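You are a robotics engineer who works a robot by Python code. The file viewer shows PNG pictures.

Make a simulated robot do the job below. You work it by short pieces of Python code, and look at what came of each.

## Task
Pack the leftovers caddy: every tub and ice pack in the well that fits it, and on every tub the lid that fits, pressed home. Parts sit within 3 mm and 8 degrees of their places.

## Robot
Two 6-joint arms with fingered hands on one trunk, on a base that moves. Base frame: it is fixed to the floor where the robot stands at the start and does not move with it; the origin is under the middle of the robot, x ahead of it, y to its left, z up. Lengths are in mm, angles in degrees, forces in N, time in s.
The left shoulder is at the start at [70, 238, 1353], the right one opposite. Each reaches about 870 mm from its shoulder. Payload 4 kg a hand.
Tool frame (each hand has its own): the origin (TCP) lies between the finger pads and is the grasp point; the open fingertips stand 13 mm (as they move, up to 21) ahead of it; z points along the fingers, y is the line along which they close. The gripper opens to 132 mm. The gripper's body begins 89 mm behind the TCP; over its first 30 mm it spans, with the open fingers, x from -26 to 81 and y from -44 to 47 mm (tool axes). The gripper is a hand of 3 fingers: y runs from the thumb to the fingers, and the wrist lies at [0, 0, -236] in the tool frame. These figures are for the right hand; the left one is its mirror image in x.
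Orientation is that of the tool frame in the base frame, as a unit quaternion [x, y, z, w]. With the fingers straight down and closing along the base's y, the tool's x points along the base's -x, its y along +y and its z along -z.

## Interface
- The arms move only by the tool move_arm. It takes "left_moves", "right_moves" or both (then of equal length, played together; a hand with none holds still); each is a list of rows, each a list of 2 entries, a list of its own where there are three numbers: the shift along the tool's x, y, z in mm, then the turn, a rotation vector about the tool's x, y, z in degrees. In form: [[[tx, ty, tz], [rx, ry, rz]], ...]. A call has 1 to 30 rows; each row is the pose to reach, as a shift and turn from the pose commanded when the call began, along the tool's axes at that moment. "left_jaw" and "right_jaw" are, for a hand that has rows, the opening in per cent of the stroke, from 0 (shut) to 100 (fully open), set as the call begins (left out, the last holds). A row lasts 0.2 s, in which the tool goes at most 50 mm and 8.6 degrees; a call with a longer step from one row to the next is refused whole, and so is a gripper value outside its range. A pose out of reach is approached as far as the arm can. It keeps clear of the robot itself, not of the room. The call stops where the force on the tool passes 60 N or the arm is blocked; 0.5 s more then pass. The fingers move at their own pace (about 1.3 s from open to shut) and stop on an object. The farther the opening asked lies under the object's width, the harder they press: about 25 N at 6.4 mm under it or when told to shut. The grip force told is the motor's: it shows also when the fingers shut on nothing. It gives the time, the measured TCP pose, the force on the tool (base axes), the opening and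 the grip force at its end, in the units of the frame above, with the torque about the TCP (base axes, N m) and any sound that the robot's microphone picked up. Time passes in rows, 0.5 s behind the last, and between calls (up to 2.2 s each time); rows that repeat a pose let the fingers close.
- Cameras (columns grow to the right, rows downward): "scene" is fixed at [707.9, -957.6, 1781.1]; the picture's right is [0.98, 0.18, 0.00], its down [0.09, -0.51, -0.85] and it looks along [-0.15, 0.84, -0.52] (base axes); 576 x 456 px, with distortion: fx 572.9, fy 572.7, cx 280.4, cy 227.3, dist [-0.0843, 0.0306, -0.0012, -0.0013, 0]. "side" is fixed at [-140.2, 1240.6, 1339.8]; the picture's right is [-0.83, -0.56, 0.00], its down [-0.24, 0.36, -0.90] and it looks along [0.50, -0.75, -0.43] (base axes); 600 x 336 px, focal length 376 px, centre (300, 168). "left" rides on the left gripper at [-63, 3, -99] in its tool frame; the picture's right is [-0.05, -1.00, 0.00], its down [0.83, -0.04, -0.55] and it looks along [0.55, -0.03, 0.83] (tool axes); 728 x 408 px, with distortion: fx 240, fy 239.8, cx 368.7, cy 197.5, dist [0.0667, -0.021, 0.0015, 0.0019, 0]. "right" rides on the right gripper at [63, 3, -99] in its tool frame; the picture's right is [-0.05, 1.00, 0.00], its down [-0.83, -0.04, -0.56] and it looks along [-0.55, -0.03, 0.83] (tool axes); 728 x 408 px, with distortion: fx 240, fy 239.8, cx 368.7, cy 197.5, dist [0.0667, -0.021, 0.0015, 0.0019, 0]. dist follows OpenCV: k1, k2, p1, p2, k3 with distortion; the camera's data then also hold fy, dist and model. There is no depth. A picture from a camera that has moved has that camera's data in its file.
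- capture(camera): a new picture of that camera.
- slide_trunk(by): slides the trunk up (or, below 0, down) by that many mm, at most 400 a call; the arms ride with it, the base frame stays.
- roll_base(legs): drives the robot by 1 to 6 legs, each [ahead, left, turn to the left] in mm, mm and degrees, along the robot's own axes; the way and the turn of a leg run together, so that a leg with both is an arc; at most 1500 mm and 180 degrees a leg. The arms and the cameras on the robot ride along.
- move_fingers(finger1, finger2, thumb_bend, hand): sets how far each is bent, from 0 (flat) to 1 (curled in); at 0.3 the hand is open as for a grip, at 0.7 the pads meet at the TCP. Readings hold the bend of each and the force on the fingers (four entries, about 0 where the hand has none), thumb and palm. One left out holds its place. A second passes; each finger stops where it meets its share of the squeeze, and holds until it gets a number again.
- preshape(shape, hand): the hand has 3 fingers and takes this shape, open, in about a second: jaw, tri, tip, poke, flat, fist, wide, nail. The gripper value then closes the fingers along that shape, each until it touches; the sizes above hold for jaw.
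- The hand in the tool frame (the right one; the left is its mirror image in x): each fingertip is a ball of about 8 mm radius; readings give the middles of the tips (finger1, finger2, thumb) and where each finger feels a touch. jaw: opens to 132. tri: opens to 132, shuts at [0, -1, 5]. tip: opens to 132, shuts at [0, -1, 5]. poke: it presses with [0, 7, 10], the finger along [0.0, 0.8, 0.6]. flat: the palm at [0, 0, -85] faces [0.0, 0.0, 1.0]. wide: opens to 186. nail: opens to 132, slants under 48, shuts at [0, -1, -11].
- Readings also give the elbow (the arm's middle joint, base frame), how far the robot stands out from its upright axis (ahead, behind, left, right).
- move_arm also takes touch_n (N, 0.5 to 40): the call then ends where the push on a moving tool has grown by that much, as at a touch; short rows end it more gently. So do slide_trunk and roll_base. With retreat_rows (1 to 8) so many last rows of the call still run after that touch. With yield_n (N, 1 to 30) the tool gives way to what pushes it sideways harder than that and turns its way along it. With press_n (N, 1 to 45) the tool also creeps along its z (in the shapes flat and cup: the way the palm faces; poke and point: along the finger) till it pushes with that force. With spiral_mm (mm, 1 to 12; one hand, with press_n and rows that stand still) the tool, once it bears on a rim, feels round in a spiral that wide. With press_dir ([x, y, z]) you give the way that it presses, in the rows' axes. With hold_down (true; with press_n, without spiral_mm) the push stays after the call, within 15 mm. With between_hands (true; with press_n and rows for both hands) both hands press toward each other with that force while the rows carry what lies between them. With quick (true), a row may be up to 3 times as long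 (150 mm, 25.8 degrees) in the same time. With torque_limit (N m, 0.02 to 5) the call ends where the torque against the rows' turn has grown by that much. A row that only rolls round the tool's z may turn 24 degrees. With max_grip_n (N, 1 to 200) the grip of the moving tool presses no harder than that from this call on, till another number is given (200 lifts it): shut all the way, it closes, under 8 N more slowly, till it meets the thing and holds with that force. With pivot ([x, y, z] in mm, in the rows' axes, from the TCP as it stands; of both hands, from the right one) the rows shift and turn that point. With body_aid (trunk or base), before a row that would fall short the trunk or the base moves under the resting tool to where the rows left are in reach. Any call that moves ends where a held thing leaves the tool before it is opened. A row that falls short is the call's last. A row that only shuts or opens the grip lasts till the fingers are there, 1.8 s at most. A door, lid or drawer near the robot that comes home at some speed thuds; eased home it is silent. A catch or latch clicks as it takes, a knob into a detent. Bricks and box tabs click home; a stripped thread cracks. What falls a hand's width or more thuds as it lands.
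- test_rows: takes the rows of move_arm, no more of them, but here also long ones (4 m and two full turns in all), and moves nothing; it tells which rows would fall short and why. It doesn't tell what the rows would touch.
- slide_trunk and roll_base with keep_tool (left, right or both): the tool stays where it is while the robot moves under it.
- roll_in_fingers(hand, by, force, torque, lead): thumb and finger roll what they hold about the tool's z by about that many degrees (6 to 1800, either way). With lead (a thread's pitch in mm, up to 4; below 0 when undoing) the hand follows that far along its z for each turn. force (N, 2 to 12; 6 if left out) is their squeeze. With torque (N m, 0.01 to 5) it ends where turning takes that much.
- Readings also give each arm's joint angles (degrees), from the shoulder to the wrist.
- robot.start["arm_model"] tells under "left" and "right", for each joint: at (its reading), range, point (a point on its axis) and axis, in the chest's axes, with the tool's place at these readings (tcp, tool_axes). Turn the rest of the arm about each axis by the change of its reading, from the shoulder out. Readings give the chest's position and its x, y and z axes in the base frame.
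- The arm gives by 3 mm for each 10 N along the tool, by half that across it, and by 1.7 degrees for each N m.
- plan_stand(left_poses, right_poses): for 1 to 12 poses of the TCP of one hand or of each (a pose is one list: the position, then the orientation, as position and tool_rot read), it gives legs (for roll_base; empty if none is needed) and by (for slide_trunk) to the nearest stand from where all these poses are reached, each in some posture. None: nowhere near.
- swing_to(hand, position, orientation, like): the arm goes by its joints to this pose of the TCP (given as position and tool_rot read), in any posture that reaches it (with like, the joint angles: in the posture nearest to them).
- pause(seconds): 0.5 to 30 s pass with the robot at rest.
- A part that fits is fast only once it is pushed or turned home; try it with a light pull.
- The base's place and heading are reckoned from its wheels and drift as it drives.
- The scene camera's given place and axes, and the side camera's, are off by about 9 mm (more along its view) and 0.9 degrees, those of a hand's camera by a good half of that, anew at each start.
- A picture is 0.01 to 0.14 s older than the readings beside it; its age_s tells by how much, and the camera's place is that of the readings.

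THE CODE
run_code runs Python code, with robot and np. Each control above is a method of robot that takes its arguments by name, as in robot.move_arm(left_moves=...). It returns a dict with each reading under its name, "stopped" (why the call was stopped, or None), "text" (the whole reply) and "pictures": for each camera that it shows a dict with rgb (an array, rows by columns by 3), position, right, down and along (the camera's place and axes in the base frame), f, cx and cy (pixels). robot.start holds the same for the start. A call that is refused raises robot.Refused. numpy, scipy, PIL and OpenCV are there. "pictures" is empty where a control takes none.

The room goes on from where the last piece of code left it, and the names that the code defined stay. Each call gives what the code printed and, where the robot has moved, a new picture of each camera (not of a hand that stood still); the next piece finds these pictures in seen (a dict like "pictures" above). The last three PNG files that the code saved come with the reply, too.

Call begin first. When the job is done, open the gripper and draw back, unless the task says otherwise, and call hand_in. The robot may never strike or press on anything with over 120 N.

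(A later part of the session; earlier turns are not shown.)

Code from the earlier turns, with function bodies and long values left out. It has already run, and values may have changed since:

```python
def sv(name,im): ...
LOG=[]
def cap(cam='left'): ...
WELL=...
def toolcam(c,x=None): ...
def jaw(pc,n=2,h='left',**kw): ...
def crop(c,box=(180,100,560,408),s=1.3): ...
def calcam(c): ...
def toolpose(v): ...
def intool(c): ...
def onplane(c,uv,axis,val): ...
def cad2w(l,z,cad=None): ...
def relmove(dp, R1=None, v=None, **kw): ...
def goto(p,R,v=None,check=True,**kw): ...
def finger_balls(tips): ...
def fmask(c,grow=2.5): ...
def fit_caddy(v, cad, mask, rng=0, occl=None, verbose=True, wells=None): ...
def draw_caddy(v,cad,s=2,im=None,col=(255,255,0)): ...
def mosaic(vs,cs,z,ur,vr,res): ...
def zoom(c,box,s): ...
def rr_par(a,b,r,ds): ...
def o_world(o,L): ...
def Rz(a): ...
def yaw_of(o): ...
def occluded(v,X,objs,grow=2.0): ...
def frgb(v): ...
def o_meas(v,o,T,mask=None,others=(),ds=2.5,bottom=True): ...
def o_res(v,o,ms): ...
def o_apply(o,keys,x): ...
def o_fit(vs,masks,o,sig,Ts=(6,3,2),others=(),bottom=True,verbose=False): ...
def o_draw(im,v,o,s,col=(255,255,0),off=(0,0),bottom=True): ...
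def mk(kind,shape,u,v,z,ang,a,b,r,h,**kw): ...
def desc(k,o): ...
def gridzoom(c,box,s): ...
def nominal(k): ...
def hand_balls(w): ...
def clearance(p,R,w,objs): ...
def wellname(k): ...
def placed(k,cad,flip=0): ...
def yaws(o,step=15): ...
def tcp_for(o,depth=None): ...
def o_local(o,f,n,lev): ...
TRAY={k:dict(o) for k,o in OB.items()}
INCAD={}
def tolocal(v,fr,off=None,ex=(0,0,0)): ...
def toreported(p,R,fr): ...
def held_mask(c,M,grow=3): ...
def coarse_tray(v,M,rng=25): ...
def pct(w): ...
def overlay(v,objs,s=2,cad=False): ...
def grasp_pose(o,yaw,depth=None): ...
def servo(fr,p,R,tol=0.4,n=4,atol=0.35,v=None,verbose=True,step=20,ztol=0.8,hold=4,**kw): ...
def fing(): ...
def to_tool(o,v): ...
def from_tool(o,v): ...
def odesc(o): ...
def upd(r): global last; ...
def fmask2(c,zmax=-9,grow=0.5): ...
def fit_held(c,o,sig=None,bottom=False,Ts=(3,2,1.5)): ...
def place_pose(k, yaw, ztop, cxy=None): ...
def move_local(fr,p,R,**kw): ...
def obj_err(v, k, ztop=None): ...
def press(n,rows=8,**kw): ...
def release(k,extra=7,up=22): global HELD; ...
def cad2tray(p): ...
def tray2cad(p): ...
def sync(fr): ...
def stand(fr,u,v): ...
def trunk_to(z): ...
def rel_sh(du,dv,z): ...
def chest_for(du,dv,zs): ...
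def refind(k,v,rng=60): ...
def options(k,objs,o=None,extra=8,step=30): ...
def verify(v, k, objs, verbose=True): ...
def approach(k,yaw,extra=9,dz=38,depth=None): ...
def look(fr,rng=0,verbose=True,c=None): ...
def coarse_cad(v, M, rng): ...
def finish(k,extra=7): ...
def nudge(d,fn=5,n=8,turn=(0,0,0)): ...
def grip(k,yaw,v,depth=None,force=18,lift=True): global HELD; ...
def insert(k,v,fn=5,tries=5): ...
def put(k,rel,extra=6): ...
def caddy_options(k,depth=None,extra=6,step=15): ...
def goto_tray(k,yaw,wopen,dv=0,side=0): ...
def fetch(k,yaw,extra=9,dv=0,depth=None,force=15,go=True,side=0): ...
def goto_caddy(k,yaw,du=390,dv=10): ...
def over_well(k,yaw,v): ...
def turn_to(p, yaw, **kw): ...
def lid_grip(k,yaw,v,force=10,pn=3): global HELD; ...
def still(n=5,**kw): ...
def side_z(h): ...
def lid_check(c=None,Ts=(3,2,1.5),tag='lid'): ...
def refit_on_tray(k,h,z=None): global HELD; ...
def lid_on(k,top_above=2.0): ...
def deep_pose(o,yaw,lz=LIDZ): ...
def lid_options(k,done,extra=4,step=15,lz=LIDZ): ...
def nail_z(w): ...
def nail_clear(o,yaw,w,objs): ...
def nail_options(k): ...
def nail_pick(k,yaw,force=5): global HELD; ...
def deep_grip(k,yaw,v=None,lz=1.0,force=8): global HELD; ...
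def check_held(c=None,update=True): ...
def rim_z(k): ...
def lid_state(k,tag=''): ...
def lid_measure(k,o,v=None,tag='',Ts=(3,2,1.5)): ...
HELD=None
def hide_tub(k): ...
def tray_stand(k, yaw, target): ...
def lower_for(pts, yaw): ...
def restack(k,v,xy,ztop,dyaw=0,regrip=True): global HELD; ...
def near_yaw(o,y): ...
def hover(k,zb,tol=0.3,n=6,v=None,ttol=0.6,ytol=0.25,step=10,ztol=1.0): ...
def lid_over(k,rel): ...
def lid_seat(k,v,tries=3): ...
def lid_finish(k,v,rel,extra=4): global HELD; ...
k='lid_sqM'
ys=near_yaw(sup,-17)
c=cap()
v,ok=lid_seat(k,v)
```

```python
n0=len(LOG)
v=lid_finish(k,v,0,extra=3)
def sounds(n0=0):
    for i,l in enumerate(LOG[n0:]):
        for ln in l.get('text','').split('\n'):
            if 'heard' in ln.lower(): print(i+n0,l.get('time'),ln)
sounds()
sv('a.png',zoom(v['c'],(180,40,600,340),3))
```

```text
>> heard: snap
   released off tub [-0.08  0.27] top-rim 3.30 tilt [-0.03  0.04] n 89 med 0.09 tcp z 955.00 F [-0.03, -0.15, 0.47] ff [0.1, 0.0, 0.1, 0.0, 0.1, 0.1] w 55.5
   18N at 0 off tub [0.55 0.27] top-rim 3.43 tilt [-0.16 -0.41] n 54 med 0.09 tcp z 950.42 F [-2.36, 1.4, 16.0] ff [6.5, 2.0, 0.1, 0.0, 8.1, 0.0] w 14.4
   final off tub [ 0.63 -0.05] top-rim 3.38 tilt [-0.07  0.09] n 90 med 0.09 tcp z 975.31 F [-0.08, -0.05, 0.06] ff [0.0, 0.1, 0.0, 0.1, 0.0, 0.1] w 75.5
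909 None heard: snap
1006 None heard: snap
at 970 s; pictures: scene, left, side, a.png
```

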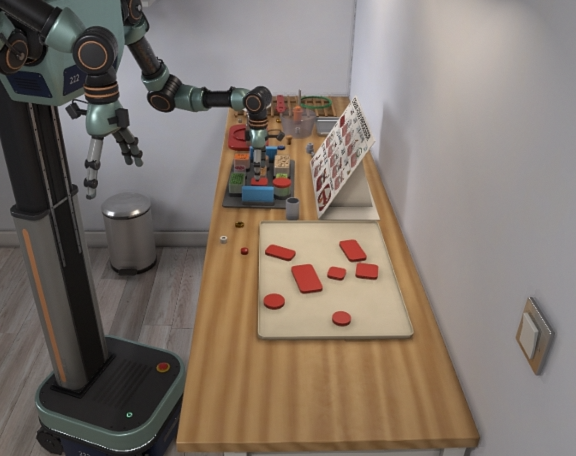

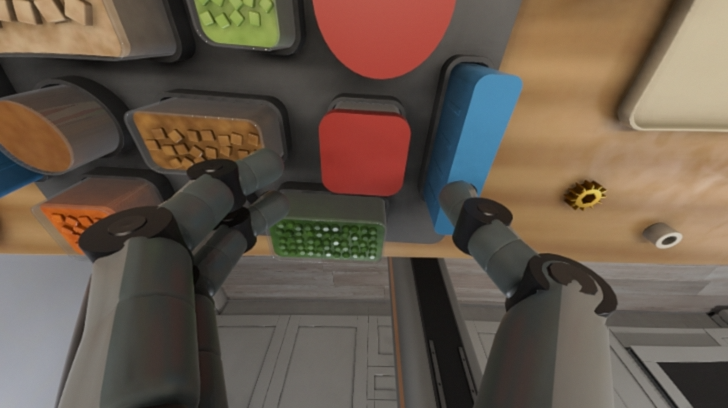

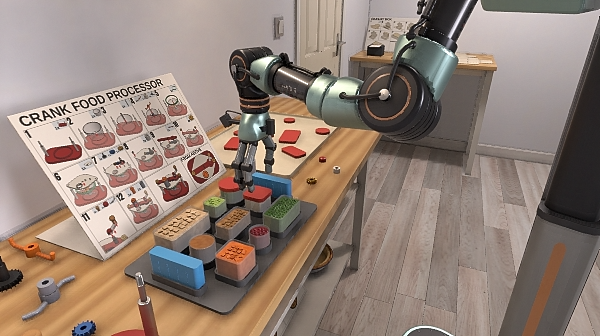

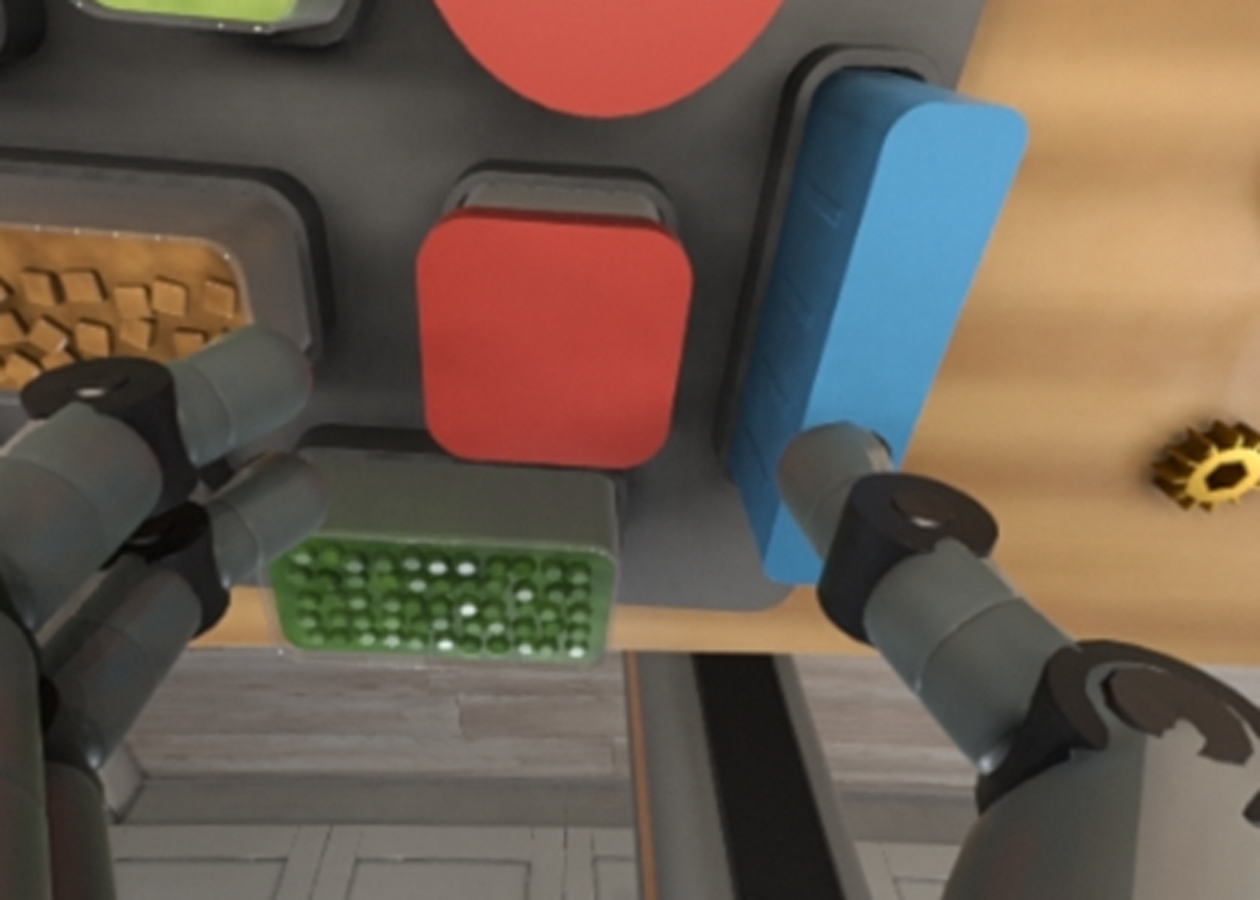

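```python
DONE=['lid_rndL','lid_sqM']
for kk in TRAY: desc(kk,TRAY[kk])
allk=[kk for kk in TRAY]
for kk in allk:
    print(kk,'rim',round(rim_z(kk),1),'nail',nail_options(kk))
    print('   now',lid_options(kk,DONE),'\n   all',lid_options(kk,DONE+allk))
```

```text
lid_rectM  uv [736.65 255.16] z 892.4 ang -76.4 size 96.5 x 51.8 r 11.1 h 8.4 z0 884.0 fd 0.0 n 1688 med 0.05
lid_sqL    uv [761.81 155.29] z 892.6 ang -11.7 size 58.8 x 58.8 r 11.2 h 8.4 z0 884.2 fd 0.0 n 1247 med 0.06
lid_sqS    uv [680.21 146.05] z 892.5 ang -20.4 size 44.9 x 44.9 r 11.0 h 8.4 z0 884.1 fd 0.0 n 924 med 0.06
lid_rectL  uv [599.45 123.9 ] z 892.4 ang -77.9 size 112.8 x 58.9 r 11.1 h 8.6 z0 883.8 fd 0.0 n 1567 med 0.08
lid_rndM   uv [514.16  28.97] z 892.6 ang -0.0 size 51.8 x 51.8 r 25.9 h 8.6 z0 884.0 fd 0.0 n 400 med 0.06
lid_rndS   uv [672.47 -36.85] z 893.2 ang -0.0 size 44.7 x 44.7 r 22.3 h 8.6 z0 884.6 fd 0.0 n 369 med 0.07
lid_rectS  uv [534.16 244.75] z 892.1 ang -27.8 size 80.9 x 45.0 r 11.0 h 8.4 z0 883.7 fd 0.0 n 105 med 0.07
lid_rectM rim 932.4 nail [(np.float64(-245.4), 52.4, 'lid_sqS'), (np.float64(-65.4), 59.5, 'lid_sqL')]
   now [(-270, 3.3, 'lid_sqM'), (-90, 0.8, 'lid_sqM')] 
   all [(-270, 3.3, 'lid_sqM'), (-90, 0.8, 'lid_sqM')]
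lid_sqL rim 936.4 nail [(np.float64(-180.7), 7.1, 'lid_rectM'), (np.float64(-90.7), 7.0, 'lid_sqS'), (np.float64(-0.7), 2.4, 'lid_rectM'), (np.float64(89.3), 2.6, 'lid_sqS')]
   now [(-180, 13.9, 'tub_rndS'), (0, 8.0, 'ice_far'), (-90, 2.5, 'tub_rndM'), (-270, -0.4, 'tub_rndM')] 
   all [(-180, 11.3, 'lid_rndS'), (0, 8.0, 'ice_far'), (-90, -0.3, 'lid_rndM'), (-270, -3.2, 'lid_rndM')]
lid_sqS rim 928.4 nail [(np.float64(-189.4), 9.1, 'lid_rectL'), (np.float64(-99.4), -2.5, 'lid_sqL'), (np.float64(-9.4), 13.9, 'lid_rectM'), (np.float64(80.6), 0.9, 'lid_rectL')]
   now [(-90, 10.9, 'tub_rectS'), (-270, 9.2, 'tub_rectS'), (-180, -7.7, 'lid_rndL'), (0, -8.3, 'lid_rndL')] 
   all [(-90, 8.1, 'lid_rectS'), (-270, 6.4, 'lid_rectS'), (-180, -7.7, 'lid_rndL'), (0, -8.3, 'lid_rndL')]
lid_rectL rim 936.4 nail [(np.float64(-246.9), 4.3, 'lid_sqS'), (np.float64(-66.9), 6.3, 'lid_sqS')]
   now [(-90, 10.9, 'tub_rndM'), (-270, 4.9, 'tub_rndM')] 
   all [(-90, 8.3, 'lid_rndM'), (-270, 2.1, 'lid_rndM')]
lid_rndM rim 932.4 nail [(np.float64(-259.0), 33.8, 'lid_rectL'), (np.float64(-229.0), 19.3, 'lid_rectL'), (np.float64(-199.0), 30.8, 'lid_rectL'), (np.float64(-169.0), 54.5, 'lid_rectL'), (np.float64(-139.0), 67.3, 'lid_rectL'), (np.float64(-109.0), 47.2, 'lid_rectL'), (np.float64(-79.0), 24.1, 'lid_rectL'), (np.float64(-49.0), 20.4, 'lid_rectL'), (np.float64(-19.0), 22.6, 'lid_rectL'), (np.float64(11.0), 43.1, 'lid_rectL'), (np.float64(41.0), 65.1, 'lid_rectL'), (np.float64(71.0), 59.1, 'lid_rectL')]
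   now [(-210, 8.6, 'ice_far'), (-150, 6.8, 'tub_rectL'), (-195, 4.5, 'ice_far'), (-165, 4.3, 'ice_far')] 
   all [(-210, 6.1, 'lid_sqL'), (-195, 4.5, 'ice_far'), (-165, 4.3, 'ice_far'), (-150, 3.8, 'lid_rectL')]
lid_rndS rim 928.4 nail [(np.float64(-259.0), 83.7, 'lid_rndM'), (np.float64(-229.0), 99, None), (np.float64(-199.0), 83.6, 'lid_rectL'), (np.float64(-169.0), 61.7, 'lid_rectL'), (np.float64(-139.0), 57.3, 'lid_rectL'), (np.float64(-109.0), 71.9, 'lid_rectL'), (np.float64(-79.0), 89.5, 'lid_rndM'), (np.float64(-49.0), 96.0, 'lid_rectL'), (np.float64(-19.0), 72.2, 'lid_rectL'), (np.float64(11.0), 55.7, 'lid_rectL'), (np.float64(41.0), 55.1, 'lid_rectL'), (np.float64(71.0), 63.1, 'lid_rectL')]
   now [(60, 11.9, 'tub_rectS'), (-240, 10.5, 'tub_rectM'), (-90, 9.0, 'tub_rectS'), (-255, 8.7, 'tub_rectS')] 
   all [(60, 9.1, 'lid_rectS'), (-240, 7.9, 'lid_rectM'), (-90, 6.2, 'lid_rectS'), (-255, 5.9, 'lid_rectS')]
lid_rectS rim 928.4 nail [(np.float64(-196.8), 39.2, 'lid_rectL'), (np.float64(-16.8), 51.0, 'lid_rectL')]
   now [(-270, 7.1, 'tub_rndS'), (-90, 0.2, 'tub_rectL')] 
   all [(-270, 4.5, 'lid_rndS'), (-90, -2.9, 'lid_rectL')]
at 970 s; pictures: none, as the robot has not moved
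```

```python
k='lid_rndM'; sup=TRAY['lid_rectS']; ys=near_yaw(sup,-197); yaw=ys
v=tray_stand(k,yaw,sup['p']); lower_for([TRAY[k]['p'],sup['p']],yaw); v=nail_pick(k,yaw); v=restack(k,v,sup['p'][:2],sup['p'][2],ys-yaw)
sv('a.png',overlay(v,TRAY.values()))
```

```text
look tray [-38.86 113.14  10.35   1.51  -0.13  -0.16] n 483 med 0.09
  reach [[388.8866068157162, -99.97435277287455], [407.93439020533015, 115.89240958467823]] trunk 1486 9.5
  servo err [ -0.42   0.74 -51.13] [0.35 0.09 0.02] n 441 med 0.10
  servo err [-2.71 -0.94  0.57] [-0.12  0.06 -0.03] n 372 med 0.11
  servo err [ 0.05  0.12 -0.09] [-0.1   0.09 -0.03] n 376 med 0.13
  verify lid_rndM shift [0.02 0.03] turn 0.00 inlier frac 0.84
  servo err [  0.03   0.13 -13.07] [-0.1   0.09 -0.04] n 376 med 0.12
  servo err [ 1.84 -0.39  0.86] [-0.09  0.09 -0.03] n 341 med 0.14
  servo err [-0.11 -0.06 -0.34] [-0.1   0.12 -0.02] n 344 med 0.14
  verify lid_rndM shift [0.03 0.04] turn 0.00 inlier frac 0.70
  w 54.0 gf 0.0 ff [1.7, 0.0, 0.0, 0.0, 1.7, 0.1] touch [[-11.4, 32.5, 2.4], None, [-0.7, -33.9, 1.3]] F [0.0, -0.5, 3.3] tips [[-12.0, 35.0, -7.1], [12.4, 35.3, -6.6], [0.5, -36.2, -7.8]]
  w 50.2 gf 0.5 ff [1.1, 0.0, 0.1, 0.0, 0.5, 0.1] touch [[-12.9, 38.1, -7.7], None, [0.7, -26.2, -7.3]] F [1.1, 0.7, 0.4] tips [[-12.2, 32.9, -9.3], [12.2, 31.9, -8.9], [-0.8, -33.6, -10.3]]
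  w 47.6 gf 4.7 ff [4.7, 1.5, 0.1, 0.1, 3.8, 0.0] touch [[-11.4, 34.4, -9.6], [8.9, 25.2, -10.1], [-0.1, -25.0, -10.0]] F [0.7, -0.3, 3.4] tips [[-11.4, 31.9, -10.6], [12.5, 31.4, -10.7], [0.0, -32.7, -11.1]]
   lid p [ -0.36   0.51 -11.08]  tilt(x,y) [0.13 0.76] yaw -27.61 n 73 med 0.07 edge z f/t [-10.73, -11.42] w 47.6
   lid p [ -0.28   0.36 -10.79]  tilt(x,y) [-3.9   0.23] yaw -27.69 n 51 med 0.11 edge z f/t [-10.71, -10.92] w 47.9
  over support err [-0.12 -0.82] gap 5.2
   lid p [  0.82   0.51 -10.7 ]  tilt(x,y) [-4.86 -1.75] yaw -27.83 n 43 med 0.25 edge z f/t [-11.43, -9.84] w 48.0
  set down at z 901.3 err [-1.73  1.7 ]
lid_rndM   uv [534.83 242.83] z 900.7 ang 0.1 size 51.8 x 51.8 r 25.9 h 8.6 z0 892.1 fd 0.0 n 46 med 0.22
at 1010 s; pictures: scene, right, left, side, a.png
```

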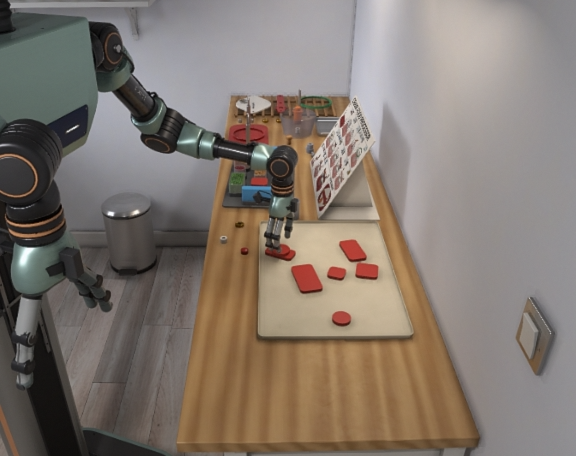

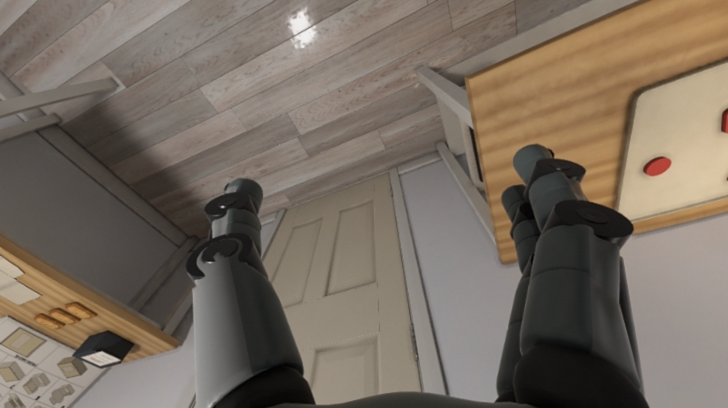

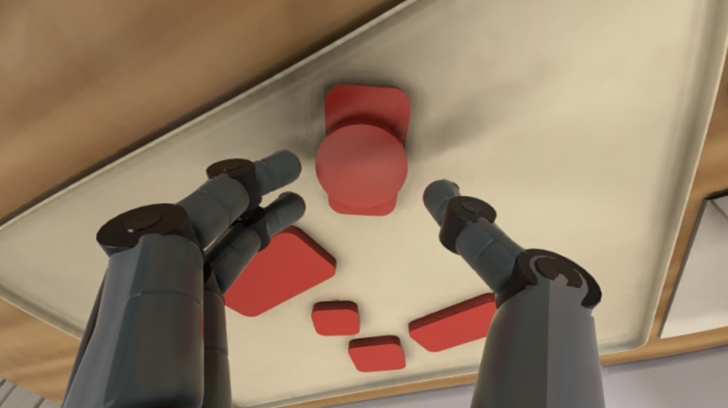

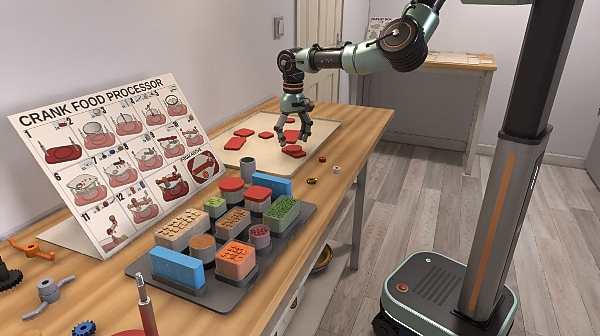

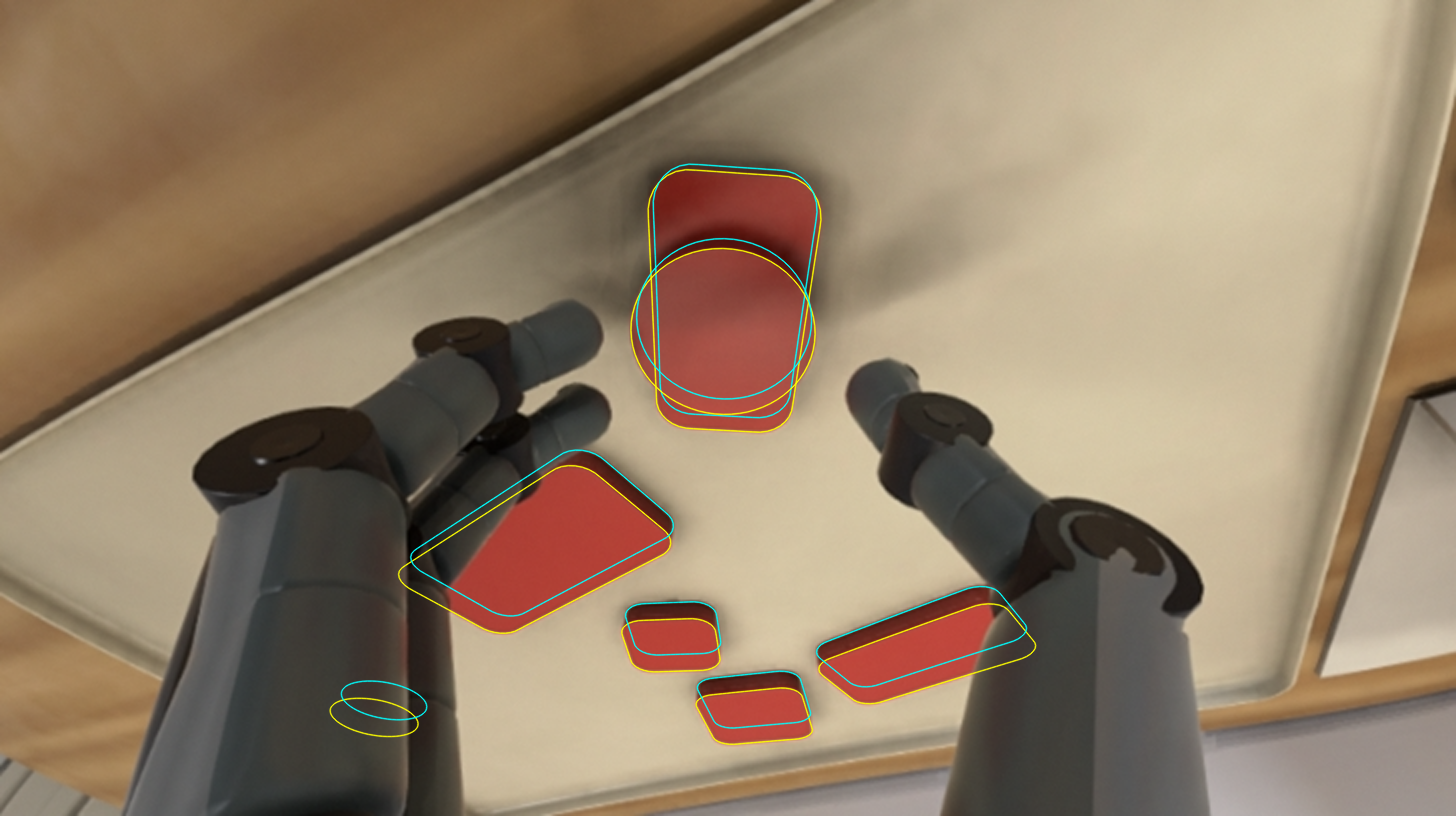

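```python
deep_grip(k,ys,v,lz=1.5)
c=cap(); sv('a.png',zoom(c,(230,60,500,300),4))
```

```text
servo err [ 0.04 -0.2  -8.17] [-0.06 -0.09  0.02] n 487 med 0.09
  servo err [-0.05  0.55  0.11] [-0.04 -0.06  0.01] n 482 med 0.09
  verify lid_rndM shift [-0.01 -0.05] turn 0.00 inlier frac 0.58
  servo err [ -0.05   0.55 -17.89] [-0.04 -0.06  0.01] n 482 med 0.09
  servo err [-0.13 -0.02 -0.08] [-0.07 -0.04 -0.01] n 468 med 0.10
  w 45.9 gf 8.1 ff [3.8, 3.5, 0.0, 0.0, 7.3, 0.1] touch [[-9.2, 27.4, 4.8], [10.0, 24.7, 5.0], [-0.5, -24.6, 2.6]] F [0.0, -0.2, 0.3] tips [[-12.2, 31.9, 5.3], [11.5, 31.3, 5.3], [0.0, -31.4, 3.8]]
   lid p [-0.3   1.29  0.33]  tilt(x,y) [0.19 0.08] yaw -27.83 n 41 med 0.05 edge z f/t [0.37, 0.29] w 45.9
   lid p [-0.3   1.34  0.42]  tilt(x,y) [-0.42  0.51] yaw -27.83 n 56 med 0.11 edge z f/t [0.65, 0.19] w 45.9
at 1016 s; pictures: scene, left, side, a.png
```

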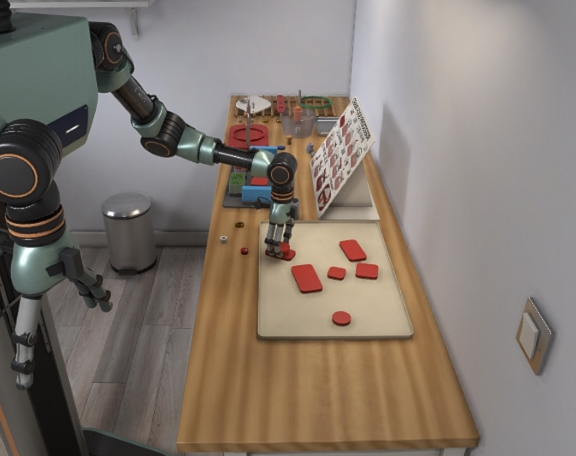

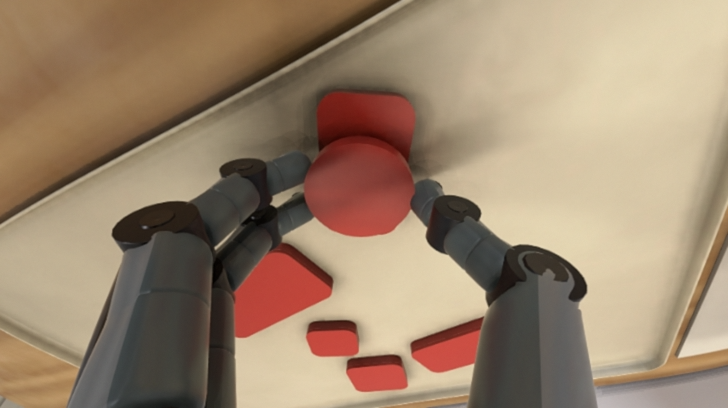

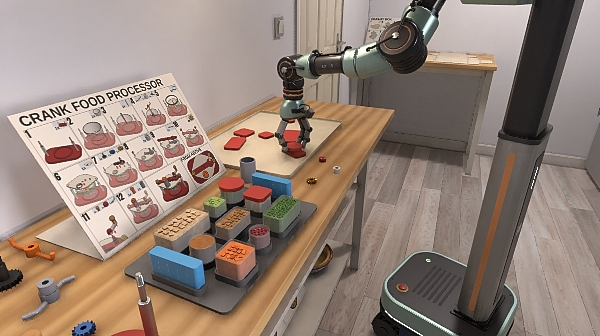

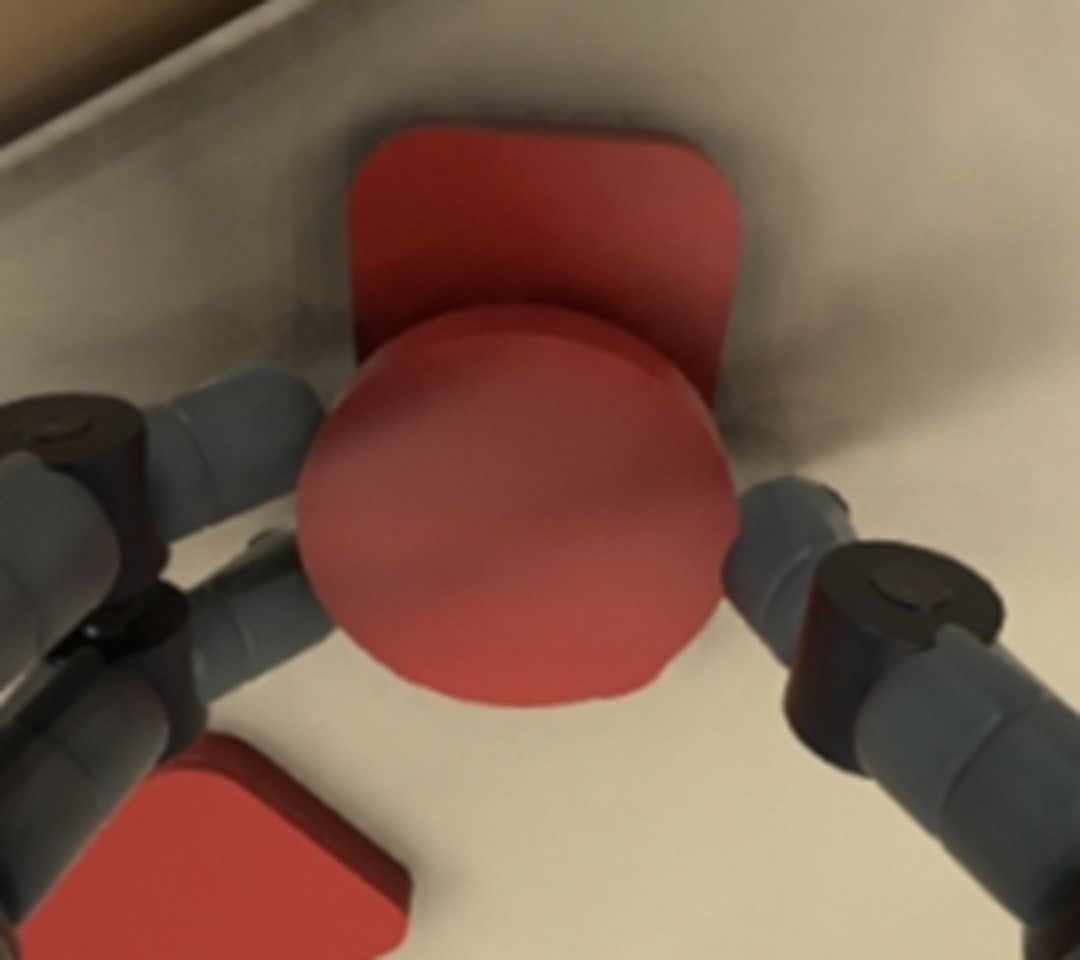

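```python
v=lid_over(k,-210)
sv('b.png',overlay(v,list(INCAD.values())+[from_tool(HELD['o'],v)],cad=True))
v,ok=lid_seat(k,v); print(ok)
sv('a.png',zoom(v['c'],(180,40,600,340),3))
```

```text
lid p [-0.28  1.22  0.27]  tilt(x,y) [-0.42  0.13] yaw -27.83 n 64 med 0.06 edge z f/t [0.32, 0.21] w 45.9
look cad [-128.64   52.79   11.07    0.2     0.04   -0.01] n 551 med 0.07
  clearance (8.4, 'ice_far')
  hover err [-2.41  0.84] zb 975.55 [-0.37  0.18  0.  ] n 491 med 0.07
  hover err [ 1.66 -0.57] zb 956.89 [-0.15 -0.07  0.  ] n 464 med 0.08
  hover err [-0.35 -0.44] zb 956.96 [-0.21 -0.13  0.  ] n 471 med 0.08
  hover err [-0.35 -0.44] zb 956.96 [-0.21 -0.13  0.  ] n 471 med 0.08
  hover err [1.43 0.81] zb 936.07 [-0.51  0.27  0.  ] n 442 med 0.09
  hover err [-0.4  -0.11] zb 934.19 [-0.55  0.2   0.  ] n 440 med 0.10
   3N err [ 0.04 -0.12] top-rim 3.30 tilt/turn [-0.08 -0.1   0.  ] edge z [-0.39, -0.31] F [0.12, -0.08, 0.33] [1.2, 0.6, 2.4] T [-0.05, 0.02, 0.0] gf 8.3 n 77
   7N err [-0.1  -0.13] top-rim 3.29 tilt/turn [ 0.04 -0.21  0.  ] edge z [-1.45, -1.25] F [-0.43, 0.33, 5.91] [-0.8, -0.1, 6.1] T [-0.02, 0.04, -0.03] gf 7.8 n 76
True
at 1034 s; pictures: scene, right, left, side, b.png, a.png
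```

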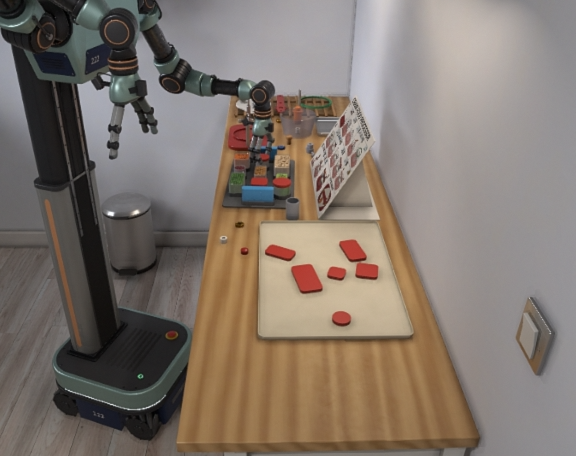

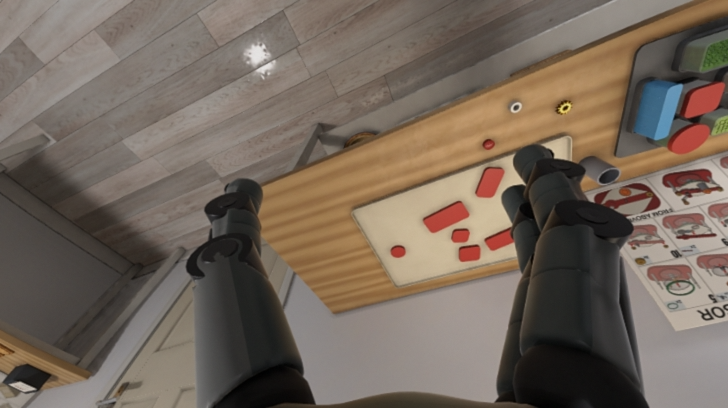

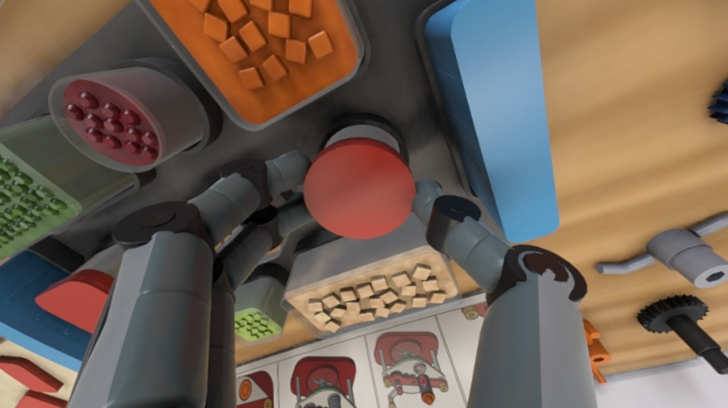

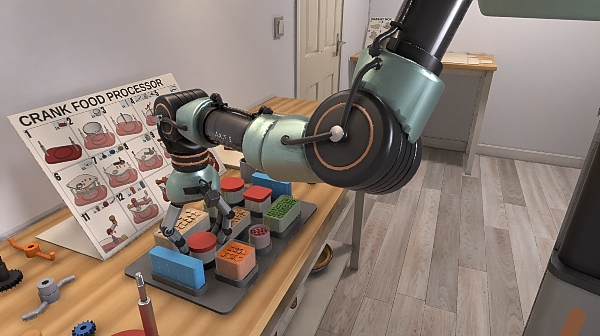

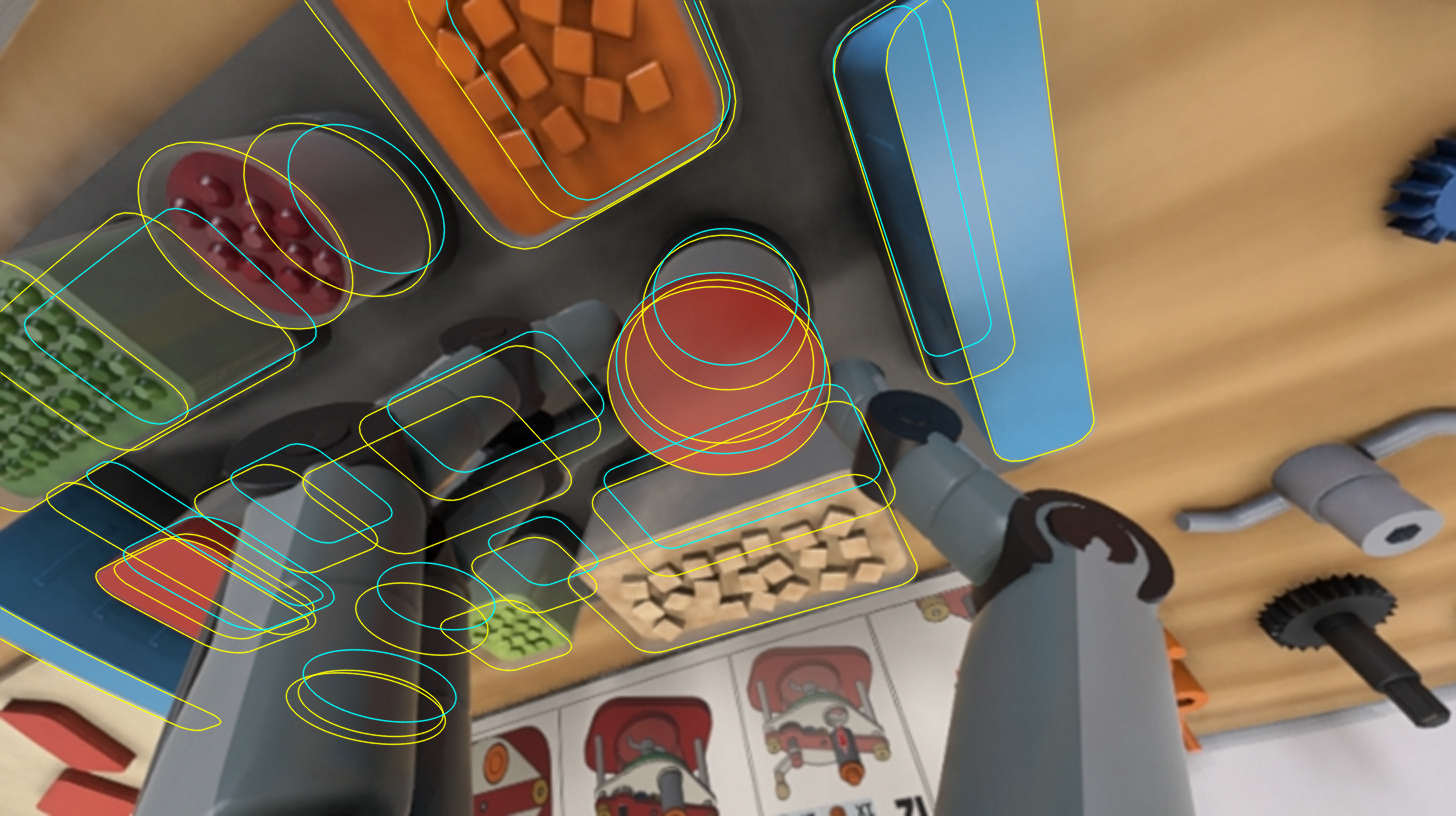

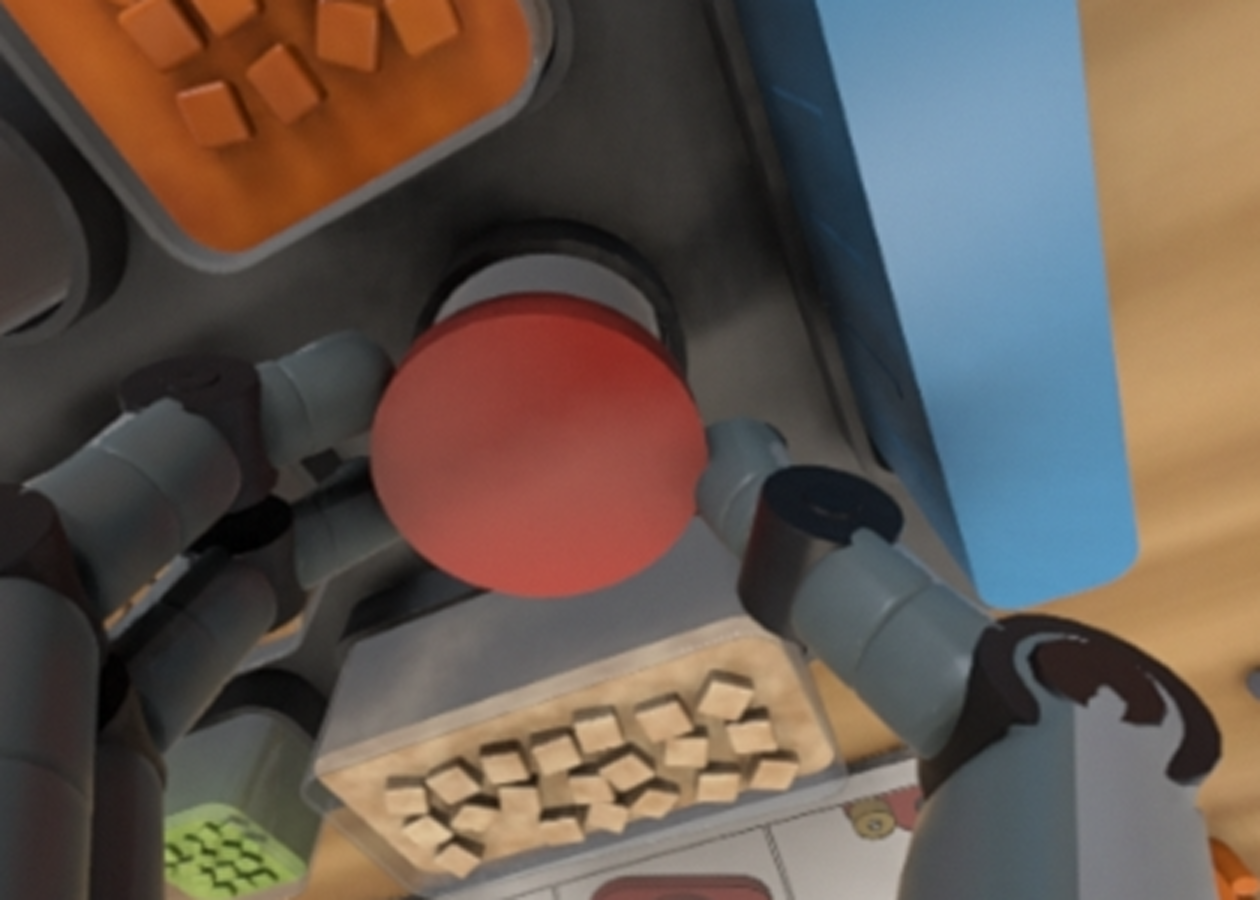

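```python
n0=len(LOG)
v=lid_finish(k,v,-210,extra=4)
sounds(n0); print(n0)
sv('a.png',zoom(v['c'],(180,40,600,340),3))
```

```text
>> heard: snap
   released off tub [0.78 0.83] top-rim 3.22 tilt [-0.05  0.04] n 73 med 0.07 tcp z 954.78 F [-0.12, -0.12, 0.3] ff [0.0, 0.0, 0.0, 0.0, 0.0, 0.0] w 54.6
   18N at 0 off tub [1.09 1.12] top-rim 2.84 tilt [-0.53 -0.38] n 41 med 0.07 tcp z 946.91 F [-0.92, 0.1, 14.26] ff [3.8, 4.2, 0.0, 0.0, 2.9, 0.0] w 15.4
   final off tub [1.09 1.68] top-rim 3.30 tilt [-0.09  0.01] n 76 med 0.08 tcp z 974.68 F [-0.07, -0.14, -0.09] ff [0.0, 0.1, 0.0, 0.0, 0.0, 0.1] w 76.1
1081 None heard: snap
1081
at 1047 s; pictures: scene, left, side, a.png
```

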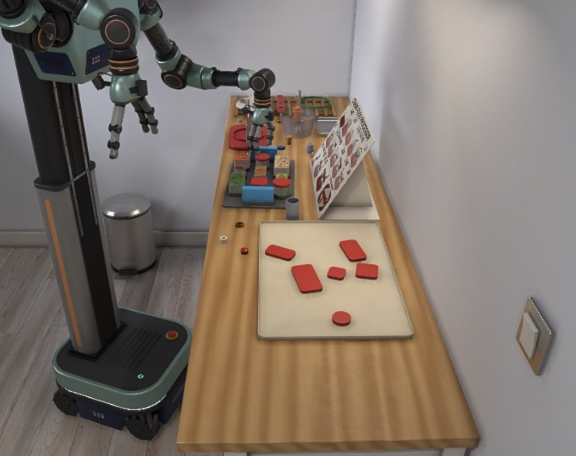

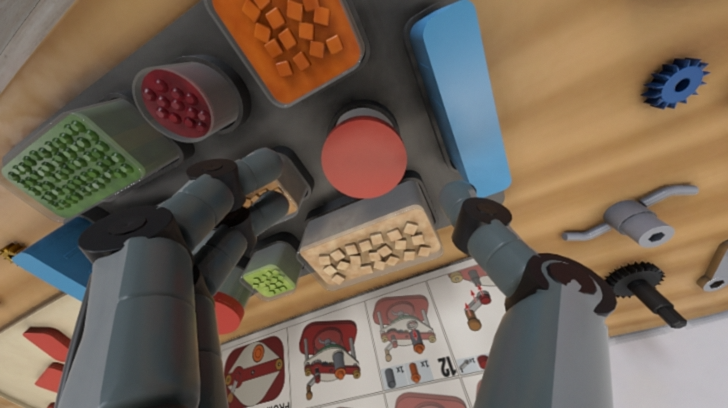

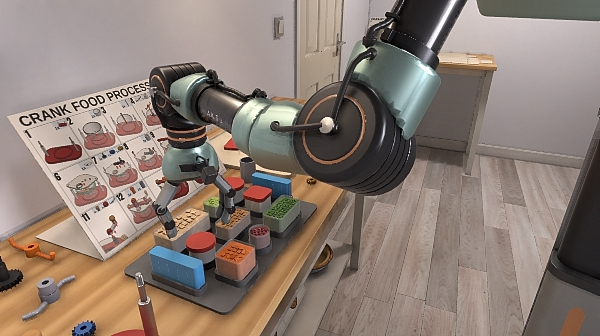

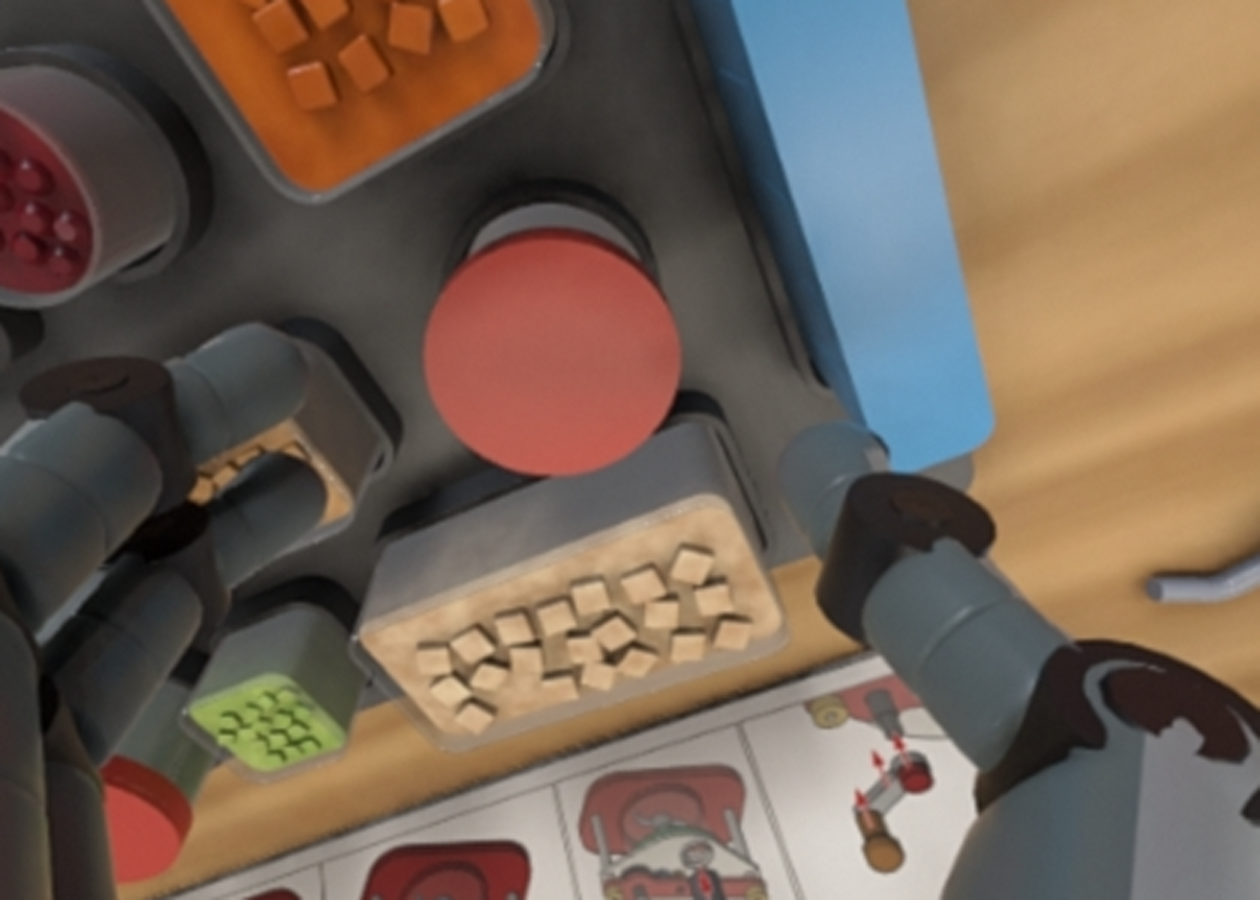

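```python
DONE.append(k)
for kk in DONE: print(kk,'off well',INCAD[kk]['p'][:2]-cad2w(WELL[wellname(kk)]['c'],0)[:2])
print({kk:{a:b for a,b in w.items()} for kk,w in WELL.items() if kk=='rndM'}, INCAD['tub_rndM']['a'])
k='lid_sqL'; sup=TRAY['lid_rectS']; ys=near_yaw(sup,-197); yaw=near_yaw(TRAY[k],-181)
v=tray_stand(k,yaw,sup['p']); lower_for([TRAY[k]['p'],sup['p']],yaw); v=nail_pick(k,yaw); v=restack(k,v,sup['p'][:2],sup['p'][2],ys-yaw)
sv('a.png',overlay(v,TRAY.values()))
```

```text
lid_rndL off well [ 0.14 -0.87]
lid_sqM off well [-0.1   0.24]
lid_rndM off well [0.51 1.32]
{'rndM': {'c': array([ -0.66, 101.42]), 'a': np.float64(25.412234051916453), 'b': np.float64(25.412234051916453), 'r': np.float64(25.412234051916453), 'z': np.float64(901.6728224515605)}} 23.5
look tray [-44.95 124.57  11.41   0.05  -0.06   0.  ] n 458 med 0.06
  reach [[516.4604836375175, -56.5777617509493], [289.3026128836812, 34.13055152141162]] trunk 1466 9.5
  servo err [ -2.97   0.3  -36.97] [ 0.35 -0.02 -0.01] n 303 med 0.09
  servo err [ 1.56  1.   -2.39] [-0.2  -0.16 -0.  ] n 272 med 0.10
  servo err [-0.85  0.06  0.57] [-0.32  0.26 -0.02] n 259 med 0.10
  verify lid_sqL shift [-0.01  0.04] turn -0.06 inlier frac 0.97
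  servo err [ -0.87   0.07 -12.41] [-0.32  0.27 -0.02] n 259 med 0.11
  servo err [-0.29  0.64  0.11] [ 0.1  -0.19 -0.06] n 235 med 0.11
  servo err [-0.56  0.13 -0.52] [-0.02  0.19 -0.08] n 233 med 0.11
  verify lid_sqL shift [-0.02  0.02] turn -0.01 inlier frac 0.78
  w 63.5 gf 0.1 ff [1.4, 1.0, 0.0, 0.1, 2.0, 0.1] touch [[-13.0, 39.2, 8.7], [9.7, 39.1, 9.1], [-1.9, -42.6, 9.0]] F [-0.6, 0.0, 4.3] tips [[-11.9, 38.9, -1.7], [11.9, 39.6, -1.3], [-0.7, -41.2, -2.6]]
  w 59.7 gf 0.4 ff [0.9, 0.8, 0.0, 0.1, 4.2, 0.0] touch [[-12.1, 30.1, -3.2], [11.6, 29.9, -3.0], [-1.2, -33.5, 1.2]] F [-0.3, -0.5, 2.2] tips [[-11.9, 37.8, -3.0], [11.7, 36.7, -2.9], [-0.2, -37.1, -4.6]]
  w 58.4 gf 5.2 ff [1.9, 1.4, 0.1, 0.1, 6.0, 0.0] touch [[-12.7, 30.1, -1.3], [12.1, 29.3, -4.1], [-0.9, -32.4, 1.5]] F [-0.4, 0.8, 4.5] tips [[-12.6, 35.9, -3.1], [11.7, 35.8, -4.2], [0.1, -37.6, -5.2]]
   lid p [-1.22 -0.34 -4.17]  tilt(x,y) [-0.19  0.84] yaw 0.16 n 101 med 0.11 edge z f/t [-3.75, -4.61] w 58.4
   lid p [-0.97 -0.84 -4.4 ]  tilt(x,y) [ 2.15 -0.55] yaw 0.11 n 80 med 0.09 edge z f/t [-4.65, -4.08] w 57.6
  over support err [-2.1  -0.98] gap 7.7
   lid p [-1.05 -0.87 -4.81]  tilt(x,y) [ 0.26 -0.27] yaw 0.11 n 83 med 0.16 edge z f/t [-4.95, -4.67] w 57.6
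  set down at z 901.9 err [ 0.21 -0.91]
lid_sqL    uv [534.27 245.45] z 900.5 ang -27.8 size 58.8 x 58.8 r 11.2 h 8.4 z0 892.1 fd 0.0 n 76 med 0.25
at 1081 s; pictures: scene, right, left, side, a.png
```

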